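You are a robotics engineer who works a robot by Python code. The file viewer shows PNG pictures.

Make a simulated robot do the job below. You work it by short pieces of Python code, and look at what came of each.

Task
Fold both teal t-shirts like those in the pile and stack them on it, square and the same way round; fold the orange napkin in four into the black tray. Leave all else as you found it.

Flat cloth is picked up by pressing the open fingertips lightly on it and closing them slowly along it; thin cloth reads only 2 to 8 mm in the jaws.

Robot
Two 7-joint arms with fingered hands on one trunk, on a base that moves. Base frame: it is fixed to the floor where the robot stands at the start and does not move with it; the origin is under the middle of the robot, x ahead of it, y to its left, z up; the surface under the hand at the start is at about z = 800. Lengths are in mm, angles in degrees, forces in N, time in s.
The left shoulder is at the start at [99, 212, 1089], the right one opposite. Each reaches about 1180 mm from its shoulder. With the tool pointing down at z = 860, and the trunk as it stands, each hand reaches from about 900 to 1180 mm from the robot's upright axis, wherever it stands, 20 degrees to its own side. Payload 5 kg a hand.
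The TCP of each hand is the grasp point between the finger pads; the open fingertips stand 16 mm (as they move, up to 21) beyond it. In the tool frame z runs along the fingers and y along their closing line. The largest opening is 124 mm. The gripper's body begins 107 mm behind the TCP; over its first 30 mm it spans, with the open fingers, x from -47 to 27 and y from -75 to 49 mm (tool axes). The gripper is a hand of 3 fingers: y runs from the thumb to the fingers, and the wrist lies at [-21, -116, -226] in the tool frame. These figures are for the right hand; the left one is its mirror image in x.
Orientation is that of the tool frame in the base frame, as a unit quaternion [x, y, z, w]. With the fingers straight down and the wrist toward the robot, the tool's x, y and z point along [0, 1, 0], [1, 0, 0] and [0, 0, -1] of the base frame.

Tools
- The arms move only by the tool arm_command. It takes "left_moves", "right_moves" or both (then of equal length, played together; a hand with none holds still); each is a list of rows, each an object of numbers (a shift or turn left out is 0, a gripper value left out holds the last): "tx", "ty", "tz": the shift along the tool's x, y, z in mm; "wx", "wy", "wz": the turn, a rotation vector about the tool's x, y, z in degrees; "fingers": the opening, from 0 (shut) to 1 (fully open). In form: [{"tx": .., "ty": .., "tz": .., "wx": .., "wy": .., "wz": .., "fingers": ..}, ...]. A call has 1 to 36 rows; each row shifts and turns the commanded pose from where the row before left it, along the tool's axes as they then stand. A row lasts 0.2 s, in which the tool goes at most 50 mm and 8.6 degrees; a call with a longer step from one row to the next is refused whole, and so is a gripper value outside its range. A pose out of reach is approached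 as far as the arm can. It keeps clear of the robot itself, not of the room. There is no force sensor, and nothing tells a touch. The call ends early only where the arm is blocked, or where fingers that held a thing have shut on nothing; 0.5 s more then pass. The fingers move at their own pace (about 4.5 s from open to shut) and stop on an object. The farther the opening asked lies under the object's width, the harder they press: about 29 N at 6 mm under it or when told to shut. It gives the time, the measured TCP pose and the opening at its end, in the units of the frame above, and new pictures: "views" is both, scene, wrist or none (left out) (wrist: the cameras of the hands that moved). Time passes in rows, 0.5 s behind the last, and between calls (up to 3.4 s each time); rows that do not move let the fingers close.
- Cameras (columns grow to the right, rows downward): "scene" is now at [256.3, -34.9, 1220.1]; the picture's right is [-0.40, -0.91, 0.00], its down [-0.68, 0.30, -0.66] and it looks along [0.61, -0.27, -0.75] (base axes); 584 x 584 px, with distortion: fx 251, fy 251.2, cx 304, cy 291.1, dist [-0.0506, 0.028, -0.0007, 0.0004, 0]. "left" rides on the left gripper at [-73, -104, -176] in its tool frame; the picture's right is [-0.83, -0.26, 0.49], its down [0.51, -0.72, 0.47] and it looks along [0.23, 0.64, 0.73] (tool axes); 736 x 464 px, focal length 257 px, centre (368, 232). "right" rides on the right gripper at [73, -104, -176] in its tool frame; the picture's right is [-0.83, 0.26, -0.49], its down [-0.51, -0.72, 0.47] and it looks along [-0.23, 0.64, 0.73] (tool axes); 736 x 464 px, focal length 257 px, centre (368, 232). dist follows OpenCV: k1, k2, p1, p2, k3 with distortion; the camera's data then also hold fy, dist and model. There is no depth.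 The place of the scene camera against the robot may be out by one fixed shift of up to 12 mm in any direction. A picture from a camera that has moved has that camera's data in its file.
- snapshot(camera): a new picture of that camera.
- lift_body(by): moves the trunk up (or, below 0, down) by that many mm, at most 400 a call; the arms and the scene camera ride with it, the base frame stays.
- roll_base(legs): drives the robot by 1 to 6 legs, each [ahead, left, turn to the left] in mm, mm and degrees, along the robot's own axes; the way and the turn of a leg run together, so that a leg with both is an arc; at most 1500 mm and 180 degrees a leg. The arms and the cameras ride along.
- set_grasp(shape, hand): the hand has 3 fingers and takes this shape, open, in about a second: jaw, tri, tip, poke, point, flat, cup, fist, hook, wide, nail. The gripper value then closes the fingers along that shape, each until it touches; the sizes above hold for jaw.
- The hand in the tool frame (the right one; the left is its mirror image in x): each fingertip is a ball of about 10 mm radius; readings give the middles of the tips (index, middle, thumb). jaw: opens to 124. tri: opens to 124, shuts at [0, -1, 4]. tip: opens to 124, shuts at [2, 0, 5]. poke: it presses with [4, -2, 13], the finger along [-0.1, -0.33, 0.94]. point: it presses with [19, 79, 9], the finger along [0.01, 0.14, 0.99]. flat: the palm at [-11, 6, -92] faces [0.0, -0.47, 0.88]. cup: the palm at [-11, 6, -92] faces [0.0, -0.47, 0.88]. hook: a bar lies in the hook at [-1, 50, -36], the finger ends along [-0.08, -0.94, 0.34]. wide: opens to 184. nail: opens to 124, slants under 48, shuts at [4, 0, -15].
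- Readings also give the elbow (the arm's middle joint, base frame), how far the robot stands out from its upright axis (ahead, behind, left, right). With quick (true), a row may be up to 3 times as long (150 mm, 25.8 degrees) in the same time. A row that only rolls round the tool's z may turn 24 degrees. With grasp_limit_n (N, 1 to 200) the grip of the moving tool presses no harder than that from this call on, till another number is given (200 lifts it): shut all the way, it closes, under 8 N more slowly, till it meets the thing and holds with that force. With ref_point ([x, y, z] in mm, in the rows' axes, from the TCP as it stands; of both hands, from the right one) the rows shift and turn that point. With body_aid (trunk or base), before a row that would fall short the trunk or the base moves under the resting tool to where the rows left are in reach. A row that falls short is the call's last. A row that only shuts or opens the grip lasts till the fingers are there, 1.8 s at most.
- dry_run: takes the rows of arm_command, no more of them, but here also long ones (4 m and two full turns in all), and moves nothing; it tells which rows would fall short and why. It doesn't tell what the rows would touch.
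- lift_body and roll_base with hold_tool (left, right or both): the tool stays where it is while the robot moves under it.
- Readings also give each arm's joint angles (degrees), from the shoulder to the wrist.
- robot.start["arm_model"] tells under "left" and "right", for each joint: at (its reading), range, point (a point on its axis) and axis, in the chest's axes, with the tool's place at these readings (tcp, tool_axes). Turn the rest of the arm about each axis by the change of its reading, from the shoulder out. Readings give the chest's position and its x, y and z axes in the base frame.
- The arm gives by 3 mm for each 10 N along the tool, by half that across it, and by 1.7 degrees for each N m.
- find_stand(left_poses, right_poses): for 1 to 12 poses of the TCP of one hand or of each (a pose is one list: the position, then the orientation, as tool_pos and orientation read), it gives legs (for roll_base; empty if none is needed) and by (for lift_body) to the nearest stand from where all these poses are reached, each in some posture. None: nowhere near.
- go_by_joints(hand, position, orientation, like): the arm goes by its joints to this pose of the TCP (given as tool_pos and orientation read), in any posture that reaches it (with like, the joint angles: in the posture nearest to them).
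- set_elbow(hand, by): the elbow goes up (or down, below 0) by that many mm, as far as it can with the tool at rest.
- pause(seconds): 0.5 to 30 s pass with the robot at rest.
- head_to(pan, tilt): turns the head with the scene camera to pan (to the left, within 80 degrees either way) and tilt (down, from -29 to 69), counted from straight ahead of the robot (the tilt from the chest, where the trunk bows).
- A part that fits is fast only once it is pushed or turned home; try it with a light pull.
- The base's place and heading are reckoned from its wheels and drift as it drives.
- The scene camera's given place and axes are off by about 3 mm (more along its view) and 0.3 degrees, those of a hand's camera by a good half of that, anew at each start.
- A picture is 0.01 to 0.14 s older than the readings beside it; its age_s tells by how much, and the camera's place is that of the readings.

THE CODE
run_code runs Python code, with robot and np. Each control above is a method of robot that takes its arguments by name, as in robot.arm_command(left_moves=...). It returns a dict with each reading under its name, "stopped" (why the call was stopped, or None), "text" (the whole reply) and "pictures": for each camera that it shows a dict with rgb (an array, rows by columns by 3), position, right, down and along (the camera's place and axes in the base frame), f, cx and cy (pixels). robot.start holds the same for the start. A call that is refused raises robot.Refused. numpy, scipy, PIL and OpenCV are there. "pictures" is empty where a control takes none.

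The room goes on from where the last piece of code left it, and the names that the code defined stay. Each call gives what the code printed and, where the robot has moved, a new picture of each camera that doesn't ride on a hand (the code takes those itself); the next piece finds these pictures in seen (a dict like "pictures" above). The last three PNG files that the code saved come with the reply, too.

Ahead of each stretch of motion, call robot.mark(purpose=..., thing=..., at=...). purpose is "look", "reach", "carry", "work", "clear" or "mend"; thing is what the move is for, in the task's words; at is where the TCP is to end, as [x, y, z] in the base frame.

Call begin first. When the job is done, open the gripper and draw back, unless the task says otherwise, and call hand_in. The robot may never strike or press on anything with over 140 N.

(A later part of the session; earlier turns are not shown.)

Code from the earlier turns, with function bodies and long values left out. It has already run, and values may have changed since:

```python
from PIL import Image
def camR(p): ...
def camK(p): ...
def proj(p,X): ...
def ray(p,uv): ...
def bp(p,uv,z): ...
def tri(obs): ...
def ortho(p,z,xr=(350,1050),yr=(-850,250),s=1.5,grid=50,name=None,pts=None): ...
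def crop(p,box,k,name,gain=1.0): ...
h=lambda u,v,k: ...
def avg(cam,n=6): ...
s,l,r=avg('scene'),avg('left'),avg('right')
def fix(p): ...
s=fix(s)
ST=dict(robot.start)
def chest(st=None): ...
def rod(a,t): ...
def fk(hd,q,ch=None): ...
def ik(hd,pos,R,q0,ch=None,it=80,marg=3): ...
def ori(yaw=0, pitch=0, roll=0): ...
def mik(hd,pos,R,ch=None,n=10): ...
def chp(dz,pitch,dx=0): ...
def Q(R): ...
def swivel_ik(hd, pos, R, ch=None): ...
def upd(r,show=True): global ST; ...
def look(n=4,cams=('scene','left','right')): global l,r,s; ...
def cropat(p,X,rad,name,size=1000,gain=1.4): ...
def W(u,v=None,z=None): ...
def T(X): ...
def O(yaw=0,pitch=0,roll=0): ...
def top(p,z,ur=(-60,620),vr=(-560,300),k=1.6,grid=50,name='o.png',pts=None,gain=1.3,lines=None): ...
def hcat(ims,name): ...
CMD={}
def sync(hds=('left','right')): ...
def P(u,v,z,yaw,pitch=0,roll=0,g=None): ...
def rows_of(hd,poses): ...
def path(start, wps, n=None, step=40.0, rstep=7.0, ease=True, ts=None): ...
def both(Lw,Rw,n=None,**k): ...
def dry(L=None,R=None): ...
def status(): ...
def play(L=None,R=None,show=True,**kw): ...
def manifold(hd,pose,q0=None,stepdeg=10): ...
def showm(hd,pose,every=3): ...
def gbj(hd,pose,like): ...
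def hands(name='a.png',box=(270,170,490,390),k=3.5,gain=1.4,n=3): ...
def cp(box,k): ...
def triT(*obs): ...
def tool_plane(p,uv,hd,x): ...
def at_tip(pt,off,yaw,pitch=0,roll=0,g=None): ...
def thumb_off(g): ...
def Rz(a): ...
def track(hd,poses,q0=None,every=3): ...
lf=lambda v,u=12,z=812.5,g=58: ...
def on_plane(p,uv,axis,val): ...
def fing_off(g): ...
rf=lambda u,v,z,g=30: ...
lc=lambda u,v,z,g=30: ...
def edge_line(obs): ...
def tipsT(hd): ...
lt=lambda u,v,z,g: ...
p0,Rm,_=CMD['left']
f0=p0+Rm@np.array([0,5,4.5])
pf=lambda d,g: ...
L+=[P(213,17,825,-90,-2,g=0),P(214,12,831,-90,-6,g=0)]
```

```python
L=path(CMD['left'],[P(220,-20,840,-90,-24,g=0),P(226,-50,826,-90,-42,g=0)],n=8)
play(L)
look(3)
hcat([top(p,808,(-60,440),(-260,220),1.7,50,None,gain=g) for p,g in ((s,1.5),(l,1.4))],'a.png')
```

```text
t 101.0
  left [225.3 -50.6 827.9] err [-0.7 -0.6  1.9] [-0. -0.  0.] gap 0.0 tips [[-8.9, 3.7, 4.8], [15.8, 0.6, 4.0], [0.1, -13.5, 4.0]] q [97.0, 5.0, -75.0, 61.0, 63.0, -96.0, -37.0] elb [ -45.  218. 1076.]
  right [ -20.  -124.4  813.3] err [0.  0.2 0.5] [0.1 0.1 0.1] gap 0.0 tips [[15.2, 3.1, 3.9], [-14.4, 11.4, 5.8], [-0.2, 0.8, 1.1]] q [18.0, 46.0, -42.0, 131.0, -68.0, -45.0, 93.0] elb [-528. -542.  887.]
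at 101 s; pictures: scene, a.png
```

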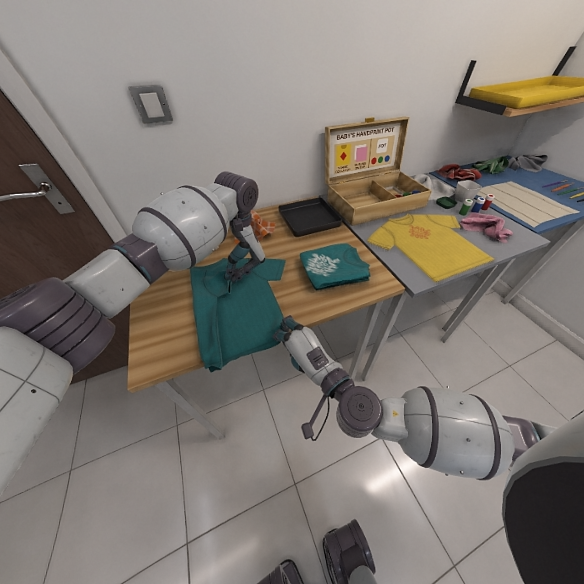

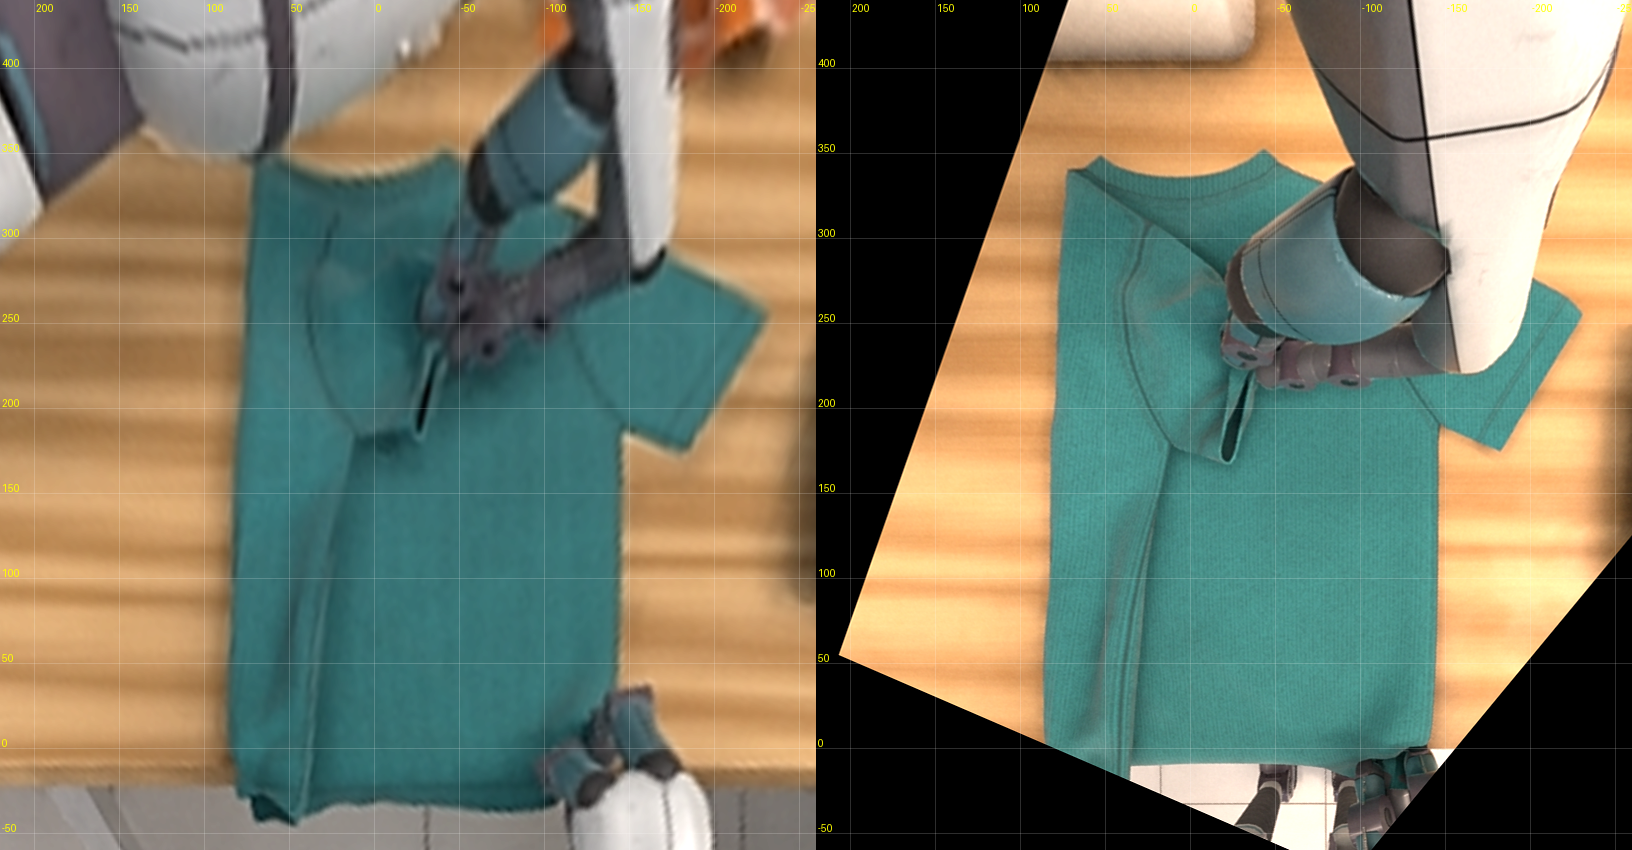

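```python
robot.mark(purpose='clear',thing='left sleeve of the teal t-shirt',at=W(226,-60,850).round().tolist())
p0,Rm,_=CMD['left'];f0=p0+np.array([0,4,3])+Rm@np.array([0,3,4.5])
pf=lambda d,g:(f0+np.array(d)-Rm@np.array([0,max(g/2+10,3) if g>0 else 3,4.5]),Rm,g)
L=[pf([0,0,0],0),pf([0,0,0],10),pf([0,0,0],16),pf([0,-1,0],22),pf([0,-4,1],28),pf([0,-12,3],30),pf([0,-24,9],30)]
play(L,show=False)
robot.mark(purpose='reach',thing='right sleeve of the teal t-shirt',at=W(241,-188,816).round().tolist())
L=path(CMD['left'],[P(235,-130,870,-98,-18,g=30),P(241,-186,845,-105,0,g=30)])
dry(L);play(L)
look(3)
hcat([top(p,803,(-60,440),(-260,220),1.7,50,None,gain=g) for p,g in ((s,1.5),(l,1.4))],'a.png')
top(l,803,(140,320),(-270,-90),4,20,'b.png',pts=tipsT('left').tolist());
```

```text
left_moves 9 max 18.7 5.9
every row is in reach
left fingertips at the last pose, as now bent (base frame): [[618.0, -361.0, 840.0], [640.0, -369.0, 841.0], [642.0, -318.0, 843.0]]
t 105.6
  left [ 240.  -187.5  845.1] err [-1.  -1.5  0.1] [ 0.2 -0.1 -0.1] gap 28.4 tips [[-7.9, 23.5, 5.4], [15.9, 24.0, 5.5], [0.2, -24.7, 4.0]] q [92.0, 1.0, -57.0, 53.0, 83.0, -80.0, -64.0] elb [ -58.  190. 1040.]
  right [ -20.1 -124.6  813.2] err [-0.1 -0.   0.4] [0.1 0.1 0.1] gap 0.0 tips [[15.2, 3.1, 3.9], [-14.4, 11.4, 5.8], [-0.2, 0.8, 1.1]] q [18.0, 46.0, -42.0, 131.0, -68.0, -45.0, 93.0] elb [-528. -543.  886.]
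at 106 s; pictures: scene, a.png, b.png
```

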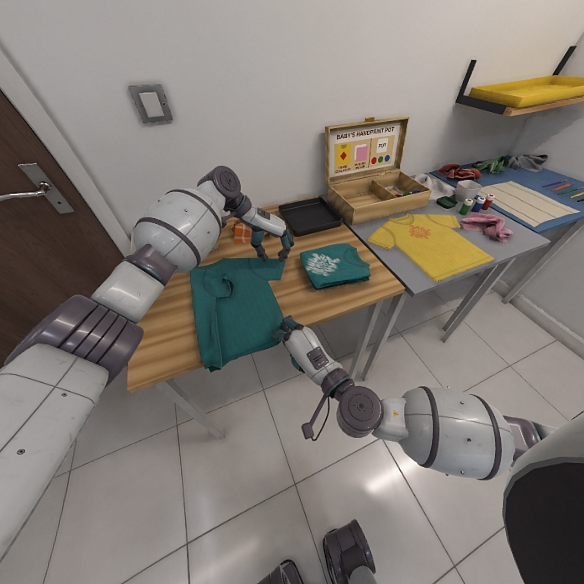

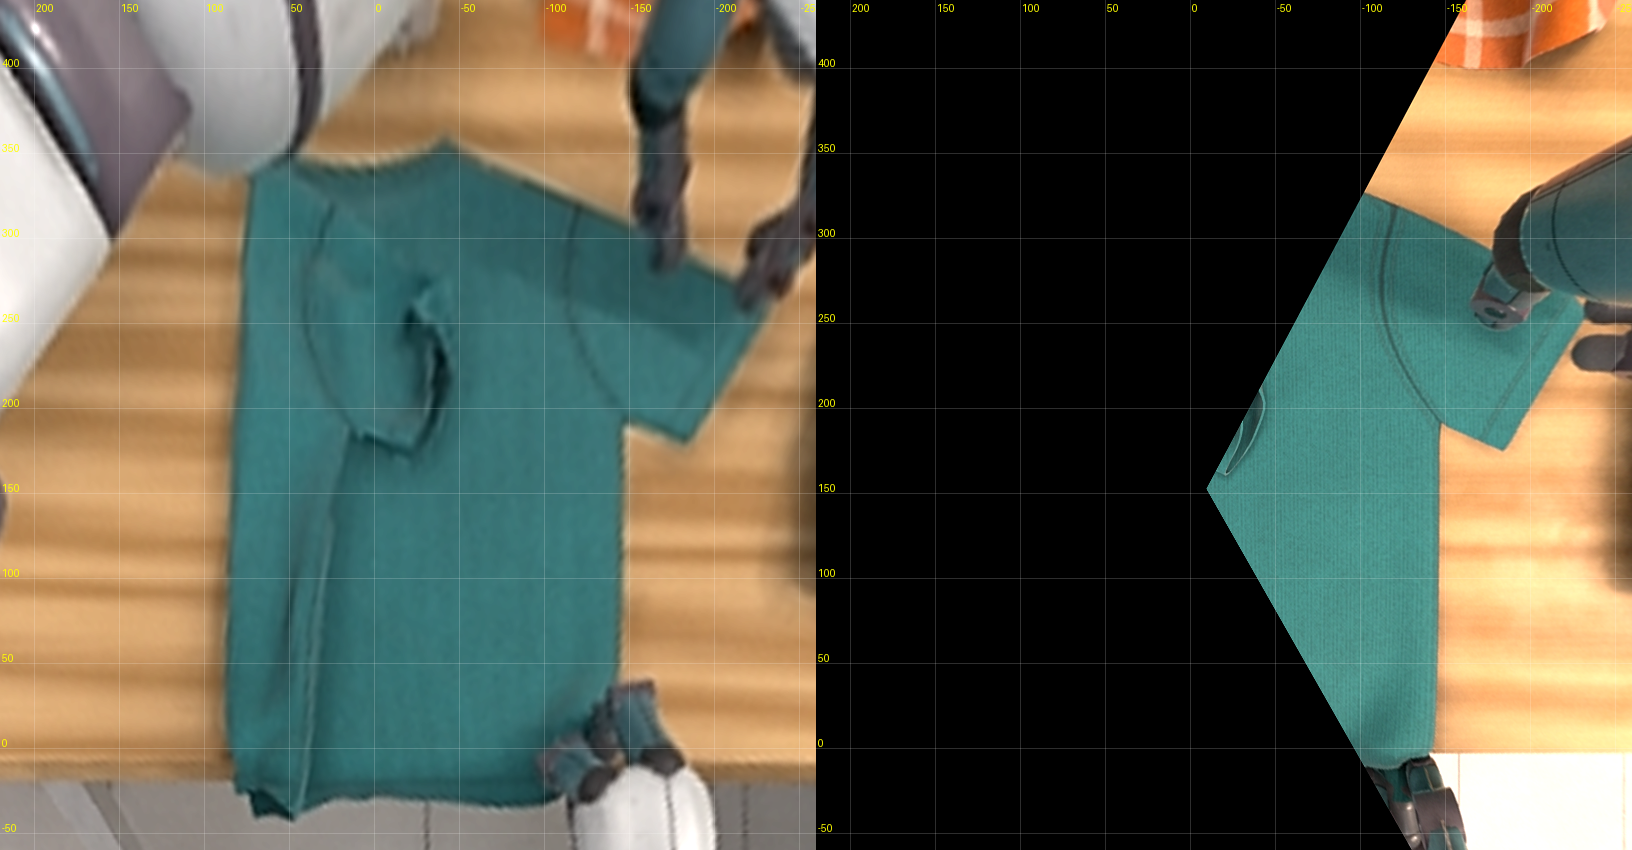

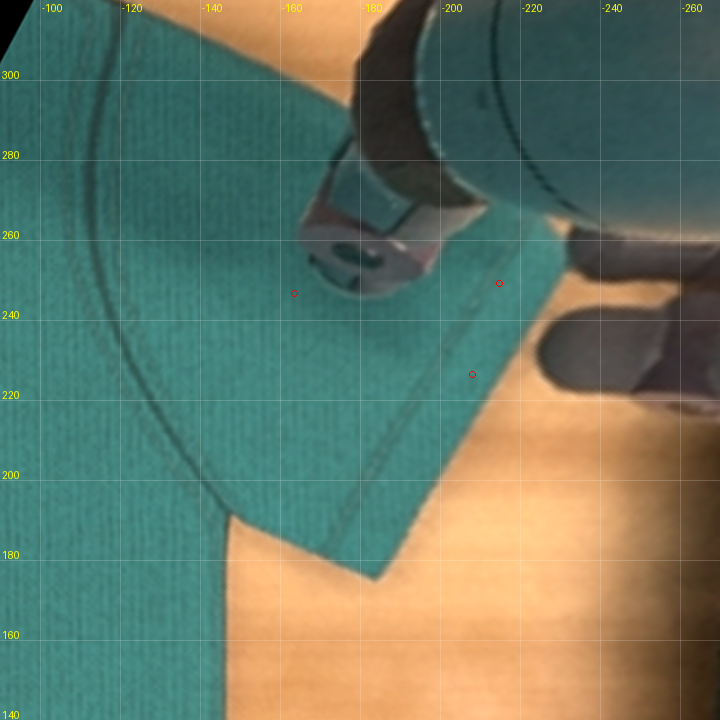

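```python
L=[P(240,-188,834,-105,g=30),P(240,-189,824,-105,g=30),P(240,-189,818,-105,g=30),P(240,-189,815,-105,g=30),P(240,-189,814.5,-105,g=30)]
play(L)
ez=T(ST['left_tool_pos'])[2]-814.5
zc=814.5+ez-2.8 if ez>1.5 else 812
print(ez,zc)
robot.mark(purpose='work',thing='pinch the right sleeve of the teal t-shirt',at=W(243,-172,830).round().tolist())
L=[P(240+0.26*d,-189+0.97*d,zc,-105,g=g) for g,d in ((30,0),(25,2),(20,5),(15,8),(10,11),(5,13),(0,14),(0,15),(0,15))]
L+=[P(244,-172,821,-105,g=0),P(244,-169,830,-105,g=0)]
play(L)
hands('b.png',box=(290,170,510,390))
```

```text
t 107.0
  left [ 239.3 -190.   816.7] err [-0.7 -1.   2.2] [ 0.2 -0.2 -0.1] gap 30.3 tips [[-8.3, 24.0, 4.5], [15.9, 24.0, 5.5], [-0.3, -26.8, 4.1]] q [90.0, 0.0, -57.0, 51.0, 82.0, -79.0, -66.0] elb [ -64.  183. 1029.]
  right [ -20.2 -124.5  813.3] err [-0.2  0.1  0.5] [0.1 0.1 0.1] gap 0.0 tips [[15.2, 3.1, 3.9], [-14.4, 11.4, 5.8], [-0.2, 0.8, 1.1]] q [18.0, 46.0, -42.0, 131.0, -68.0, -45.0, 93.0] elb [-528. -543.  886.]
2.2000000000000455 813.9000000000001
t 110.2
  left [ 243.  -169.9  830.4] err [-1.  -0.9  0.4] [ 0.3 -0.1 -0.1] gap 10.5 tips [[-9.0, 9.0, 4.0], [15.8, 11.7, 2.9], [-2.1, -7.4, 0.1]] q [91.0, 2.0, -56.0, 53.0, 82.0, -80.0, -66.0] elb [ -62.  200. 1031.]
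  right [ -19.9 -124.8  813.1] err [ 0.1 -0.2  0.3] [0.1 0.1 0.1] gap 0.0 tips [[15.2, 3.1, 3.9], [-14.4, 11.4, 5.8], [-0.2, 0.8, 1.1]] q [18.0, 46.0, -42.0, 131.0, -68.0, -45.0, 93.0] elb [-528. -543.  886.]
at 110 s; pictures: scene, b.png
```

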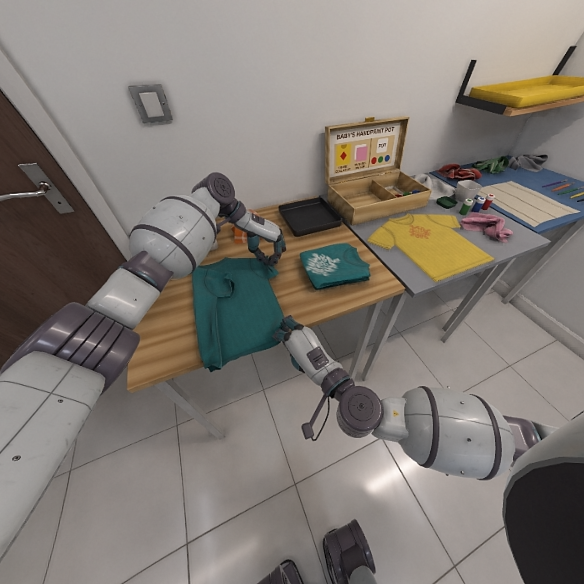

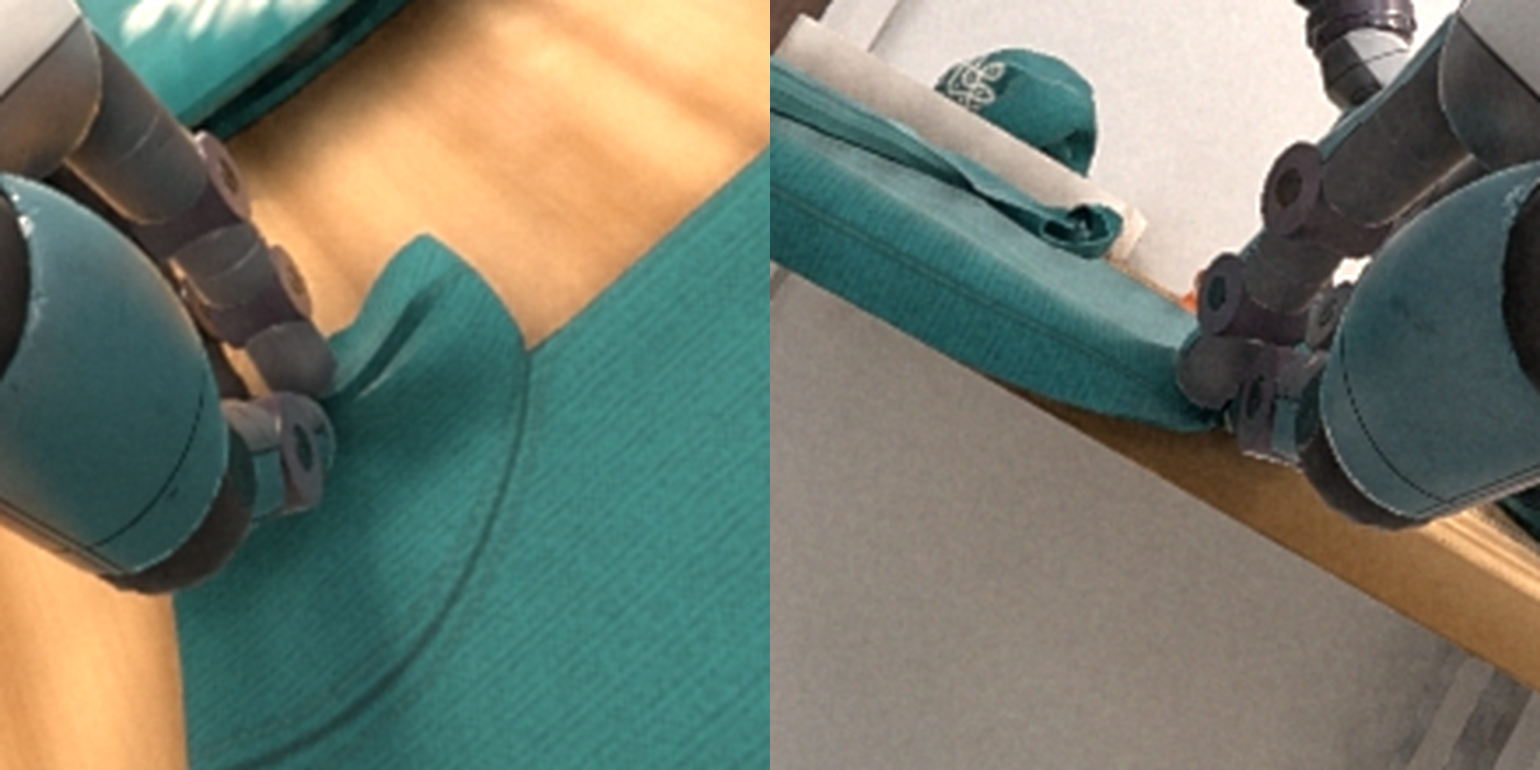

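```python
robot.mark(purpose='work',thing='fold the right side of the teal t-shirt in',at=W(244,16,838).round().tolist())
p0,Rm,_=CMD['right'];n=22;L=[];R=[]
a0=np.arcsin(18/85)
for i in range(1,n+1):
    x=i/n;a=np.pi*x
    R.append((np.array([p0[0]+2*x,(p0[1]-20)/2+(p0[1]+20)/2*np.cos(a),p0[2]+(829-p0[2])*x+34*np.sin(a)]),Rm@Rz(-170*x),0))
    b=a0+(np.pi-0.31-a0)*x
    L.append(P(244,-78-(93+6*x)*np.cos(b),812+85*np.sin(b),-105+22*x,35*x,g=0))
print(L[0][0],L[-1][0],R[-1][0]);dry(L,R)
play(L,R)
look(2)
hcat([top(p,808,(-60,440),(-200,180),1.6,50,None,gain=g) for p,g in ((s,1.5),(l,1.4),(r,1.8))],'a.png')
```

```text
[ 244.         -166.16746376  839.73576053] [244.          16.28102342 837.9299841 ] [-18.03696323 -20.         829.        ]
left_moves 22 max 11.5 1.9
right_moves 22 max 7.5 7.7
every row is in reach
left fingertips at the last pose, as now bent (base frame): [[643.0, -150.0, 841.0], [668.0, -151.0, 843.0], [651.0, -134.0, 834.0]]
right fingertips at the last pose, as now bent (base frame): [[391.0, -170.0, 823.0], [388.0, -139.0, 819.0], [389.0, -155.0, 828.0]]
STOPPED stopped in row 13 (left hand): the held thing left the tool; the commanded pose is now the measured one
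  left [243.5 -72.4 897.1] err [ -0.5 -88.6  59.2] [ 16.1   0.3 -10.1] gap 0.0 tips [[-9.4, 6.4, 5.0], [16.3, 7.4, 4.3], [-0.6, -7.3, 3.0]] q [82.0, 17.0, -44.0, 70.0, 93.0, -75.0, -60.0] elb [-103.  324.  984.]
  right [-18.  -64.7 855.9] err [ -0.  -44.7  26.9] [ 62.7  11.  -44.6] gap 0.0 tips [[11.1, 2.5, 4.0], [-14.6, 12.5, 6.9], [-4.2, 2.6, -0.3]] q [89.0, 63.0, -96.0, 138.0, 7.0, -30.0, -10.0] elb [-281. -623. 1110.]
at 114 s; pictures: scene, a.png
```

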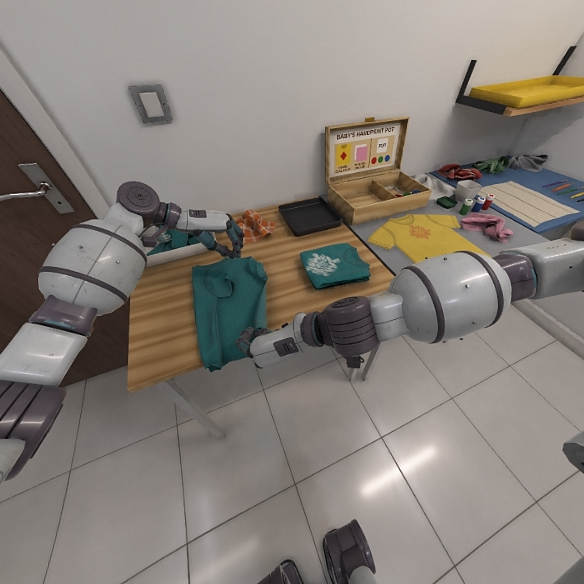

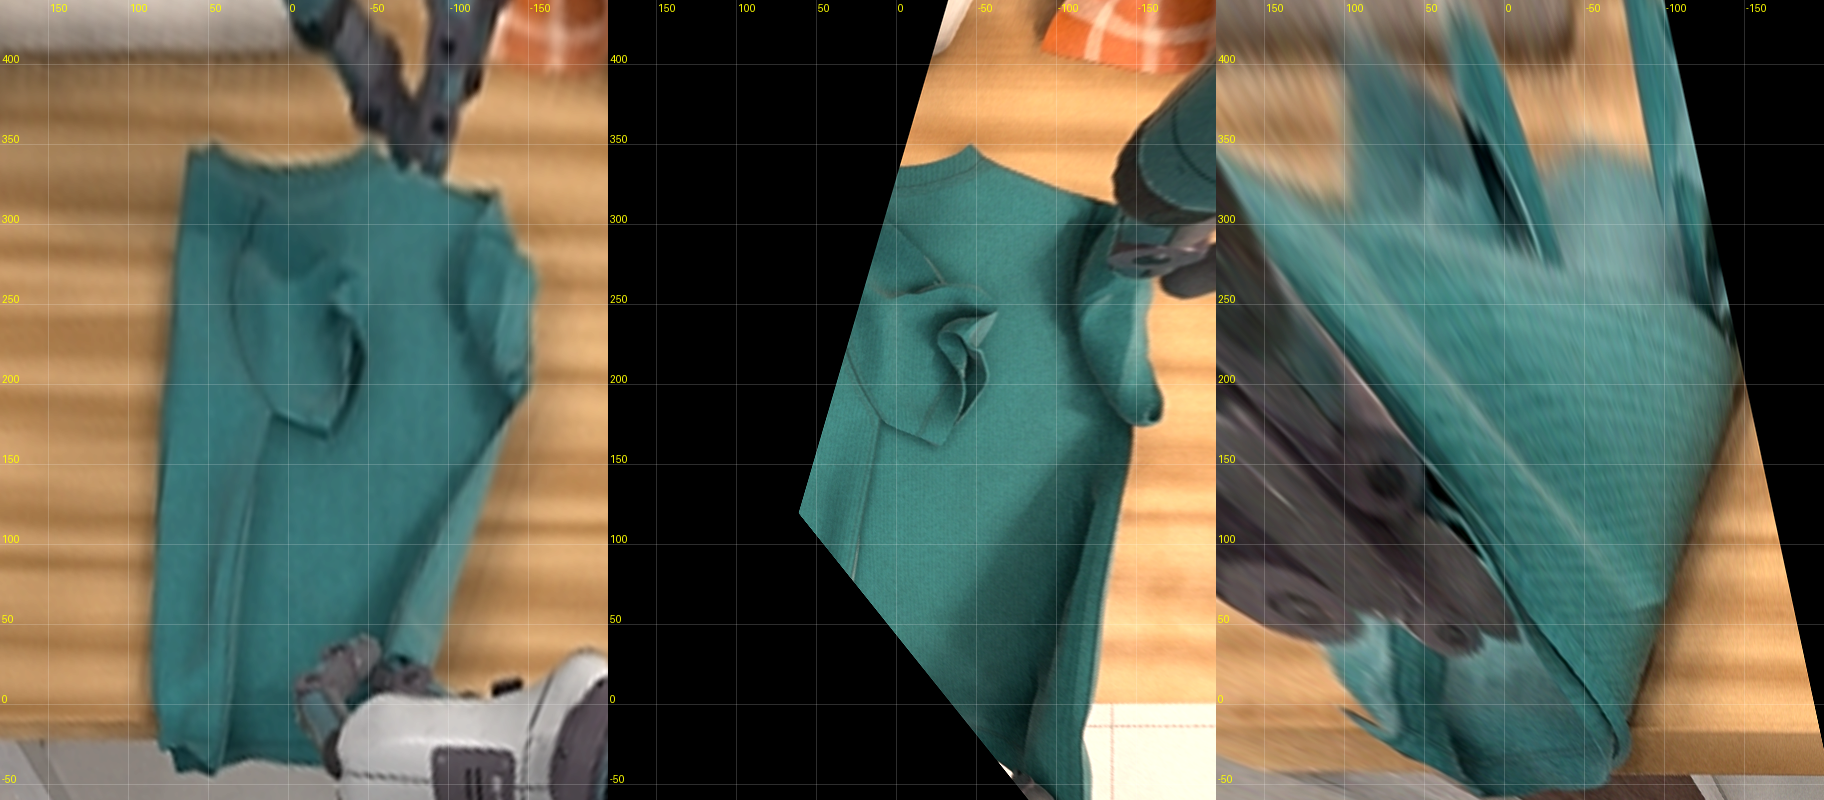

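```python
look(5)
b1=cropat(l,W(240,-135,820),80,'a.png',gain=1.7,size=900)
b2=cropat(r,W(240,-135,820),80,'b.png',gain=2.3,size=900)
b3=cropat(s,W(240,-135,820),80,'c.png',gain=2.3,size=700)
```

```text
a.png (320, 207, 478, 365) 5.69620253164557
b.png (271, 403, 383, 515) 8.035714285714286
c.png (229, 238, 287, 296) 12.068965517241379
at 114 s; pictures: a.png, b.png, c.png
```

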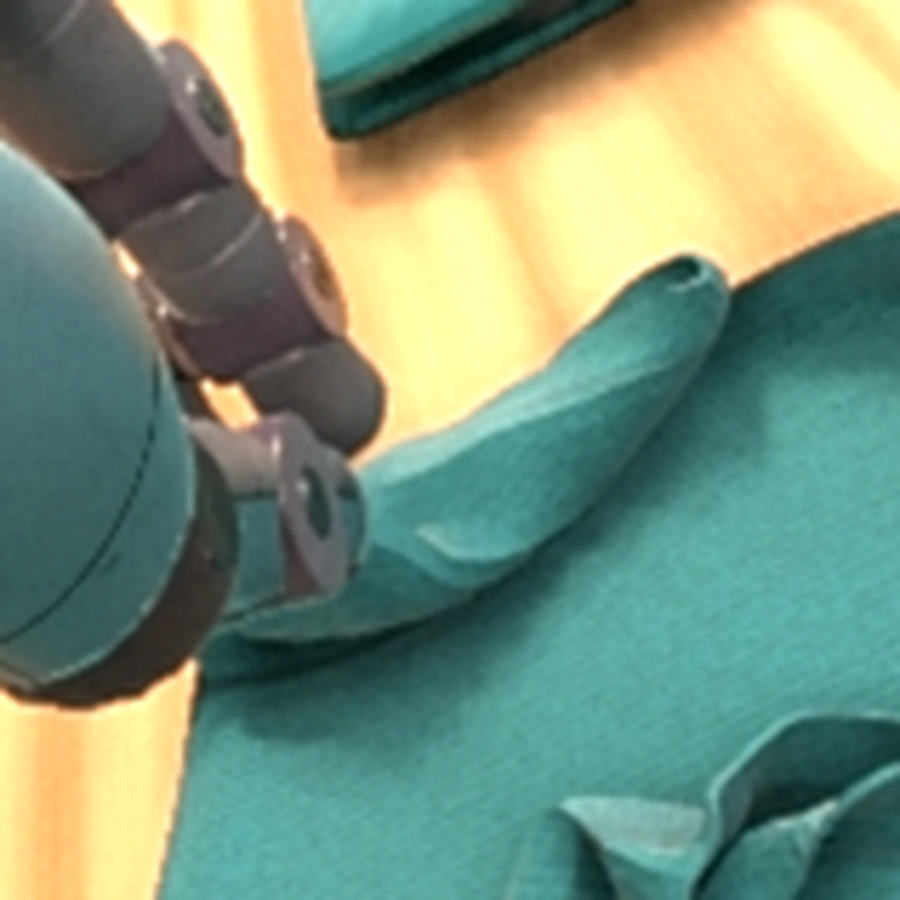

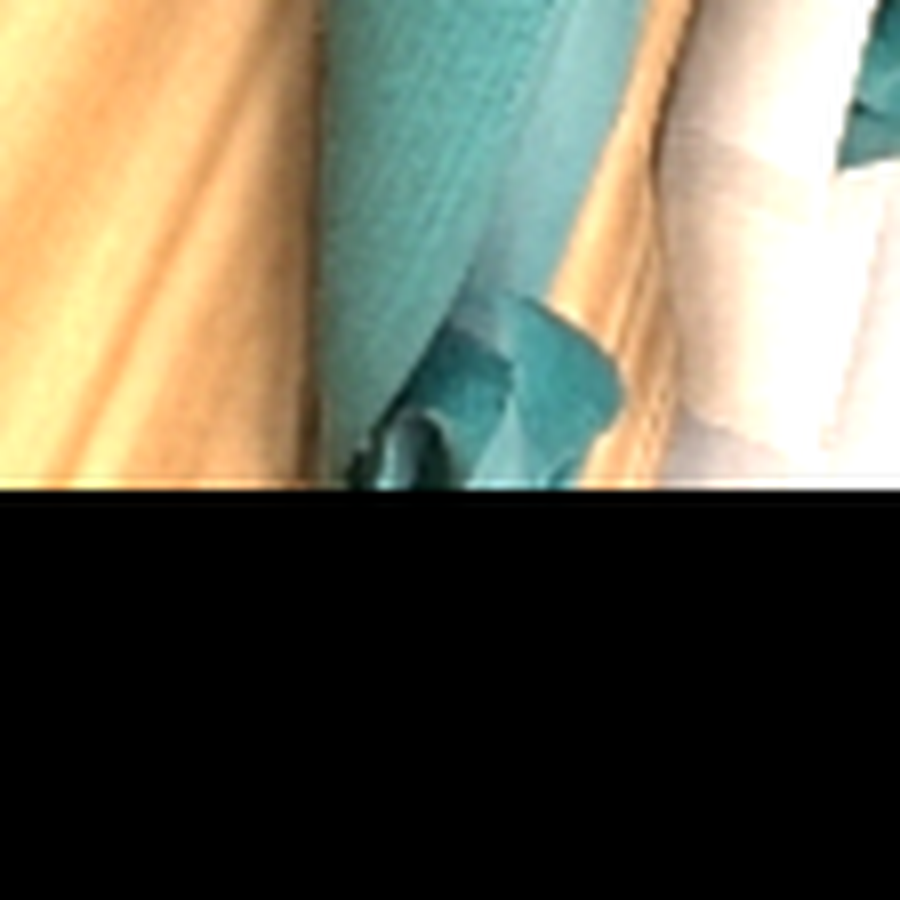

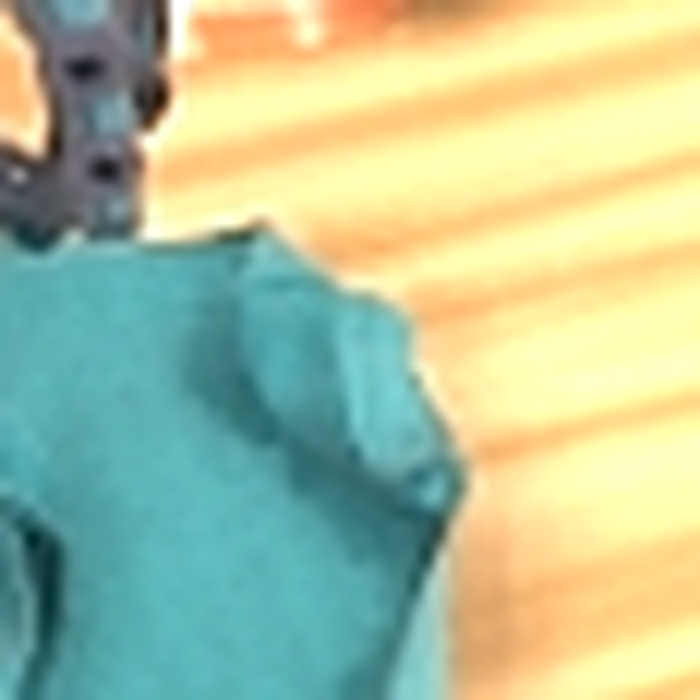

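```python
l1=l
robot.mark(purpose='mend',thing='take the right sleeve of the teal t-shirt again',at=W(235,-140,826).round().tolist())
CMD['left']=(CMD['left'][0],CMD['left'][1],0)
L=path(CMD['left'],[P(242,-110,895,-92,0,g=36),P(240,-142,868,-92,-18,g=36)],n=8)
play(L,grasp_limit_n=24)
look(5)
b1=cropat(l,W(240,-135,820),80,'a.png',gain=1.7,size=900)
hcat([top(p,820,(150,340),(-200,-60),4,20,None,gain=g) for p,g in ((s,1.7),(l1,1.5),(l,1.5))],'b.png')
```

```text
t 115.7
  left [ 240.  -142.7  868.5] err [-0.  -0.7  0.5] [ 0.1 -0.2  0.1] gap 35.9 tips [[-8.2, 28.0, 4.9], [15.9, 27.6, 5.3], [0.2, -29.1, 3.1]] q [96.0, 4.0, -64.0, 61.0, 71.0, -85.0, -42.0] elb [ -47.  211. 1067.]
  right [-18.9 -65.9 855.7] err [-0.8 -1.2 -0.2] [-0.2  0.1  0. ] gap 0.0 tips [[11.1, 2.5, 4.0], [-14.6, 12.5, 6.9], [-4.2, 2.6, -0.3]] q [89.0, 63.0, -96.0, 138.0, 8.0, -30.0, -10.0] elb [-281. -623. 1110.]
a.png (296, 200, 484, 388) 4.787234042553192
at 116 s; pictures: scene, a.png, b.png
```

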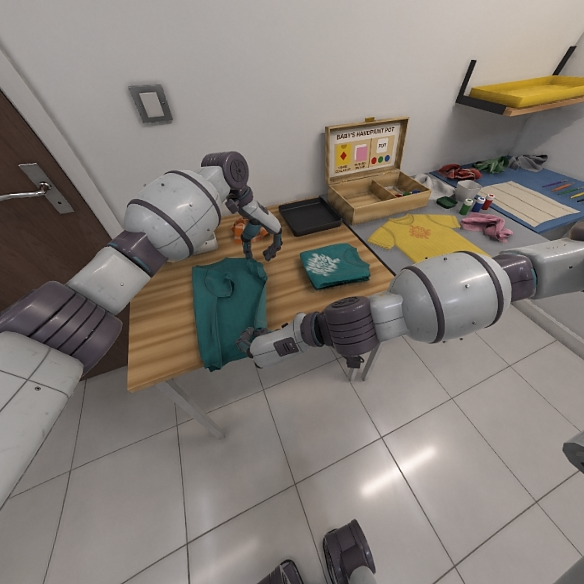

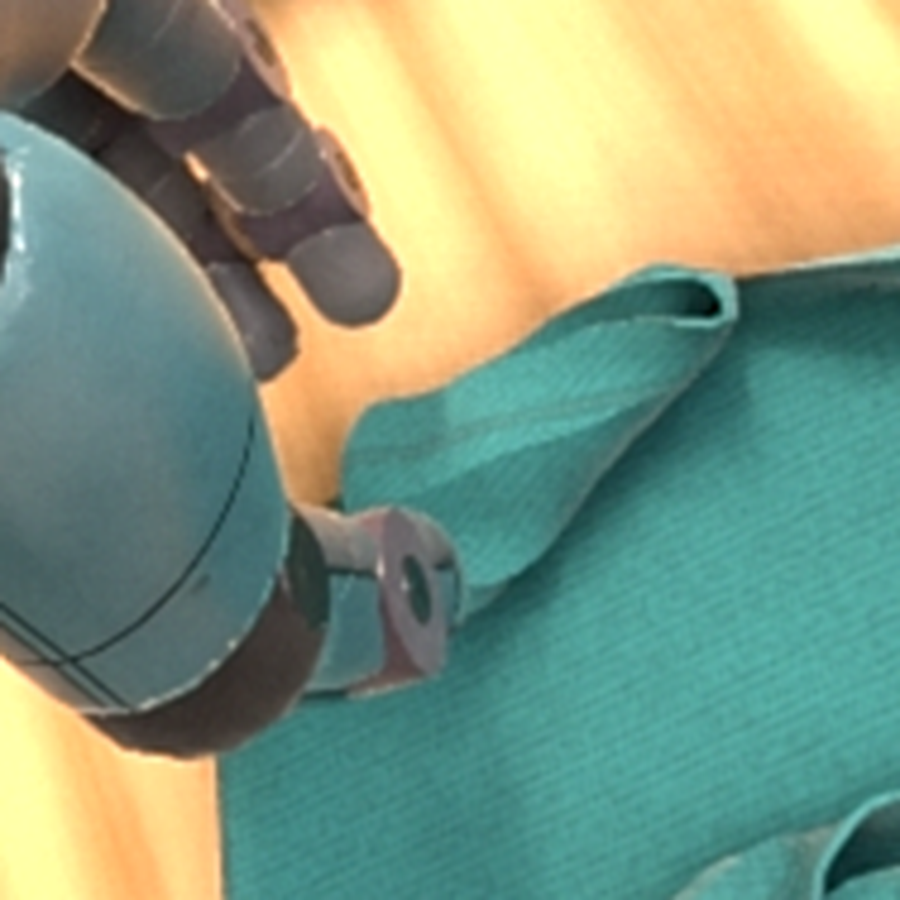

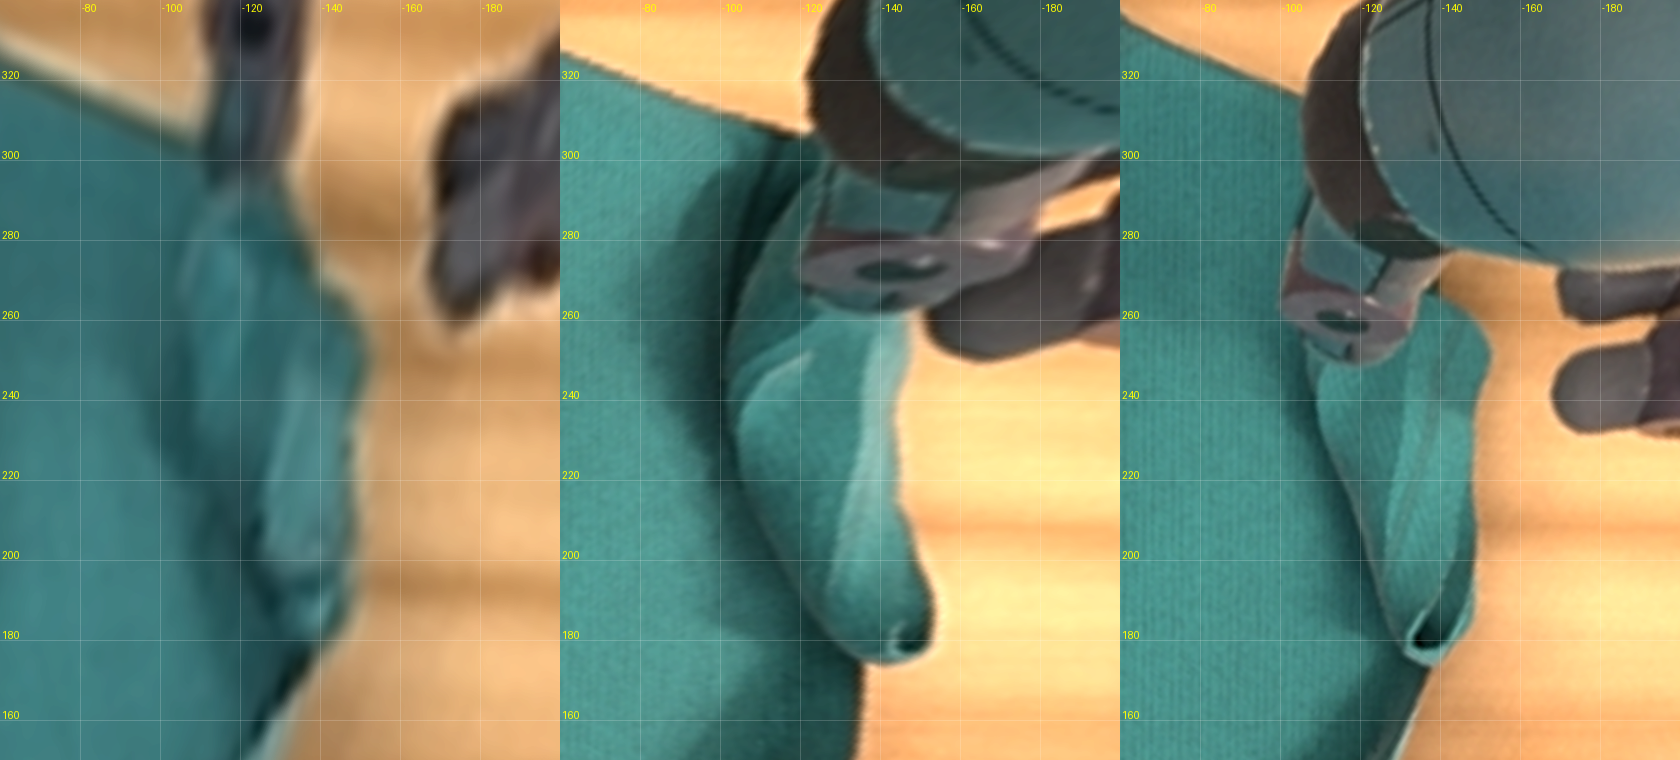

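```python
f=lambda u,v,z,g,pt=-22: at_tip([u,v,z],[0,max(g/2+10,9),4.6],-92,pt,g=g)
L=[f(236,-169,840,36),f(233,-167,824,36),f(232,-162,814,36),f(232,-154,812.5,36)]+[f(232,-151,812.5,g) for g in (31,26,21,16,11,6,0,0,0)]
L+=[f(233,-149,819,0,-20),f(234,-146,828,0,-17)]
play(L,grasp_limit_n=20)
hands('b.png',box=(290,170,510,390))
```

```text
t 119.3
  left [ 233.1 -138.7  835.6] err [-1.2 -0.9  0.3] [-0.2  0.1  0.2] gap 8.9 tips [[-9.6, 12.4, 3.4], [15.2, 9.1, 1.8], [-0.9, -8.4, 0.5]] q [93.0, 5.0, -64.0, 62.0, 71.0, -82.0, -43.0] elb [ -55.  219. 1048.]
  right [-18.8 -65.8 855.7] err [-0.7 -1.1 -0.2] [-0.2  0.1  0. ] gap 0.0 tips [[11.1, 2.5, 4.0], [-14.6, 12.5, 6.9], [-4.2, 2.6, -0.3]] q [89.0, 63.0, -96.0, 138.0, 8.0, -30.0, -10.0] elb [-281. -623. 1110.]
at 120 s; pictures: scene, b.png
```

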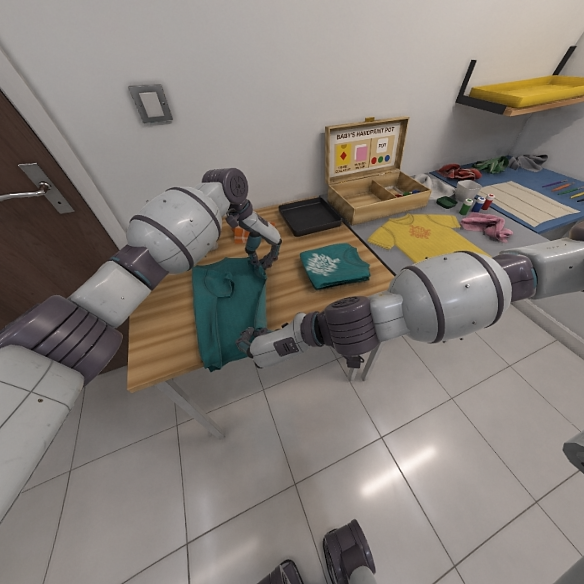

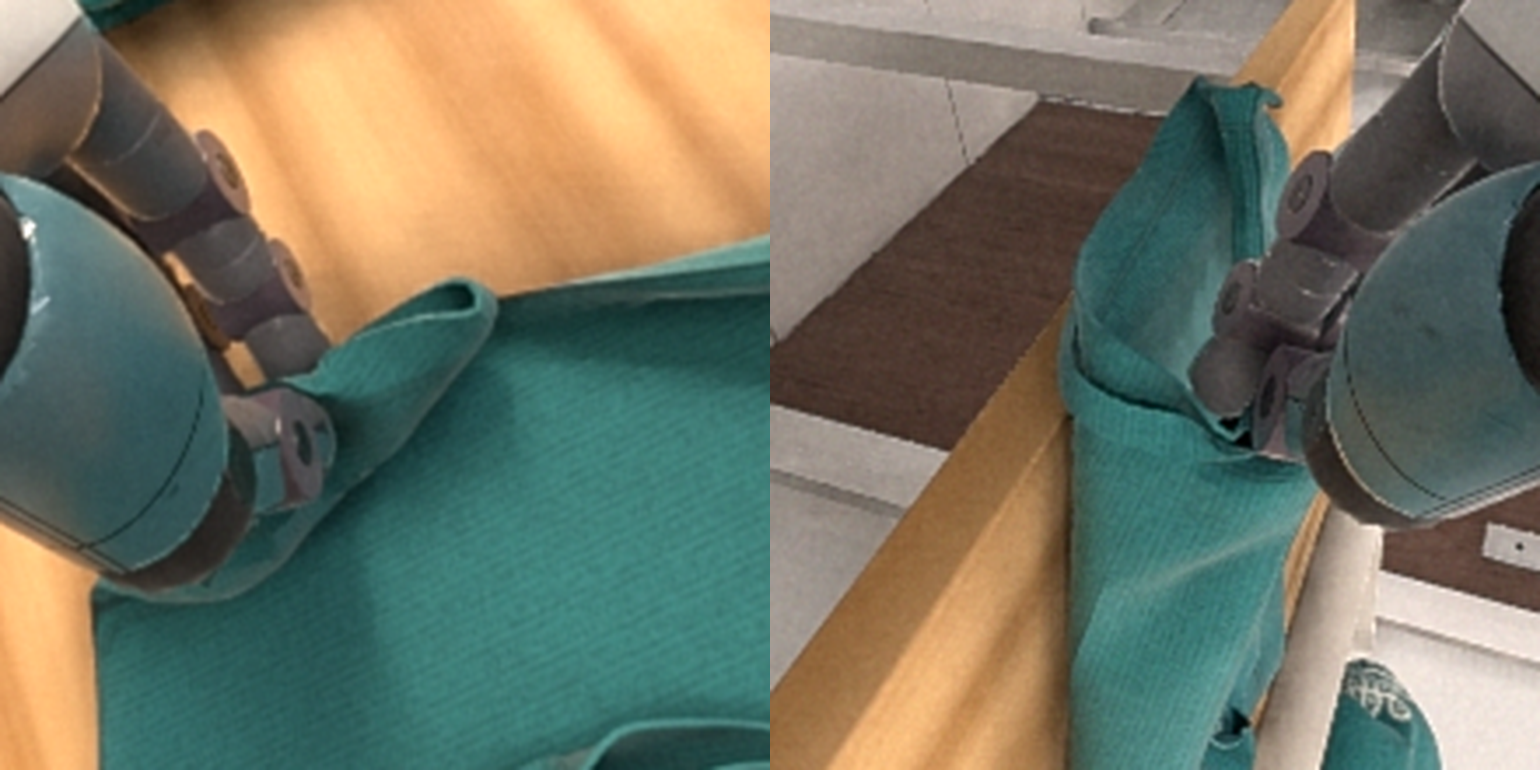

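```python
robot.mark(purpose='work',thing='fold the right side of the teal t-shirt in',at=W(240,42,838).round().tolist())
L=path(CMD['left'],[P(236,-125,875,-92,-8,g=0),P(238,-75,908,-90,6,g=0)],n=7)
play(L)
look(2)
hcat([Image.fromarray(l['rgb']),Image.fromarray(np.clip(s['rgb']*1.4,0,255).astype(np.uint8)).crop((170,220,325,375)).resize((464,464),Image.LANCZOS)],'b.png')
```

```text
t 121.5
  left [237.1 -75.9 908.2] err [-0.9 -0.9  0.2] [ 0.   0.1 -0. ] gap 9.0 tips [[-9.6, 12.4, 3.4], [15.2, 9.1, 1.8], [-1.4, -6.5, 1.2]] q [87.0, 17.0, -50.0, 74.0, 84.0, -77.0, -48.0] elb [ -84.  323. 1015.]
  right [-18.7 -66.  855.7] err [-0.7 -1.4 -0.2] [-0.   0.1  0. ] gap 0.0 tips [[11.1, 2.5, 4.0], [-14.6, 12.5, 6.9], [-4.2, 2.6, -0.3]] q [89.0, 63.0, -96.0, 138.0, 8.0, -30.0, -10.0] elb [-281. -624. 1110.]
at 122 s; pictures: scene, b.png
```

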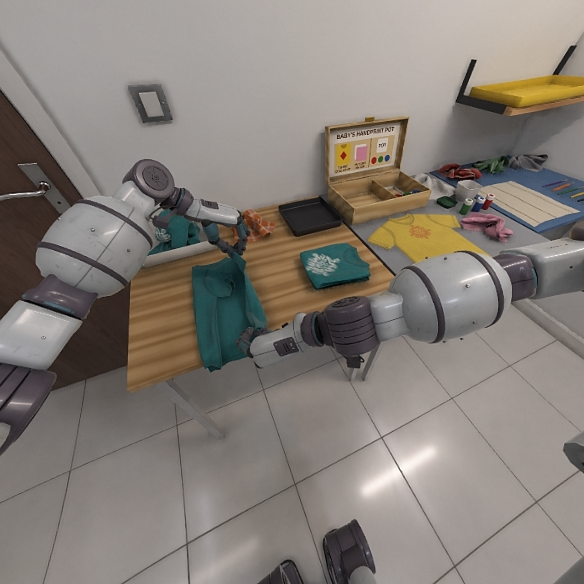

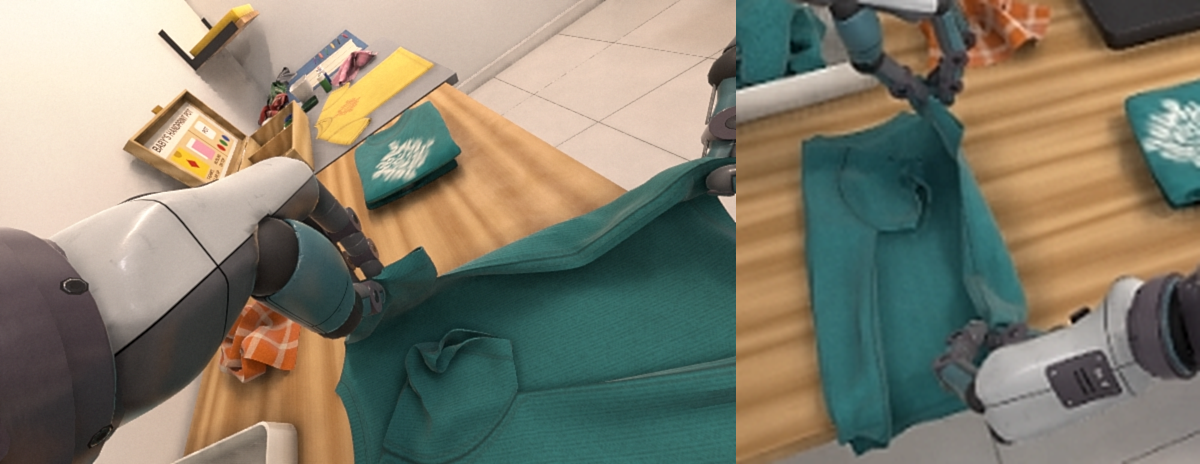

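```python
Rend=ori(10,55)@Rz(-170)
R=path(CMD['right'],[(np.array([-18,-38,849.]),ori(10,55)@Rz(-130),0),(np.array([-17,-20,829.]),Rend,0)],n=12,ease=False)
L=path(CMD['left'],[P(239,-10,890,-88,20,g=0),P(240,36,842,-85,35,g=0)],n=12)
play(L,R)
look(2)
hcat([top(p,808,(-60,440),(-200,180),1.6,50,None,gain=g) for p,g in ((s,1.5),(l,1.4),(r,1.8))],'a.png')
```

```text
t 124.5
  left [240.   35.4 842.8] err [-0.  -0.6  0.8] [0.3 0.3 0.1] gap 8.9 tips [[-9.6, 12.4, 3.4], [15.2, 9.1, 1.8], [-1.4, -6.5, 1.2]] q [69.0, 24.0, -32.0, 72.0, 105.0, -70.0, -72.0] elb [-180.  387.  919.]
  right [-16.9 -20.8 829.1] err [ 0.1 -0.8  0.1] [ 0.1 -0.  -0. ] gap 0.0 tips [[11.6, 1.7, 3.0], [-14.6, 12.5, 6.9], [-4.0, 4.1, -0.7]] q [128.0, 28.0, -128.0, 132.0, 51.0, -57.0, -65.0] elb [ -64. -412. 1287.]
at 125 s; pictures: scene, a.png
```

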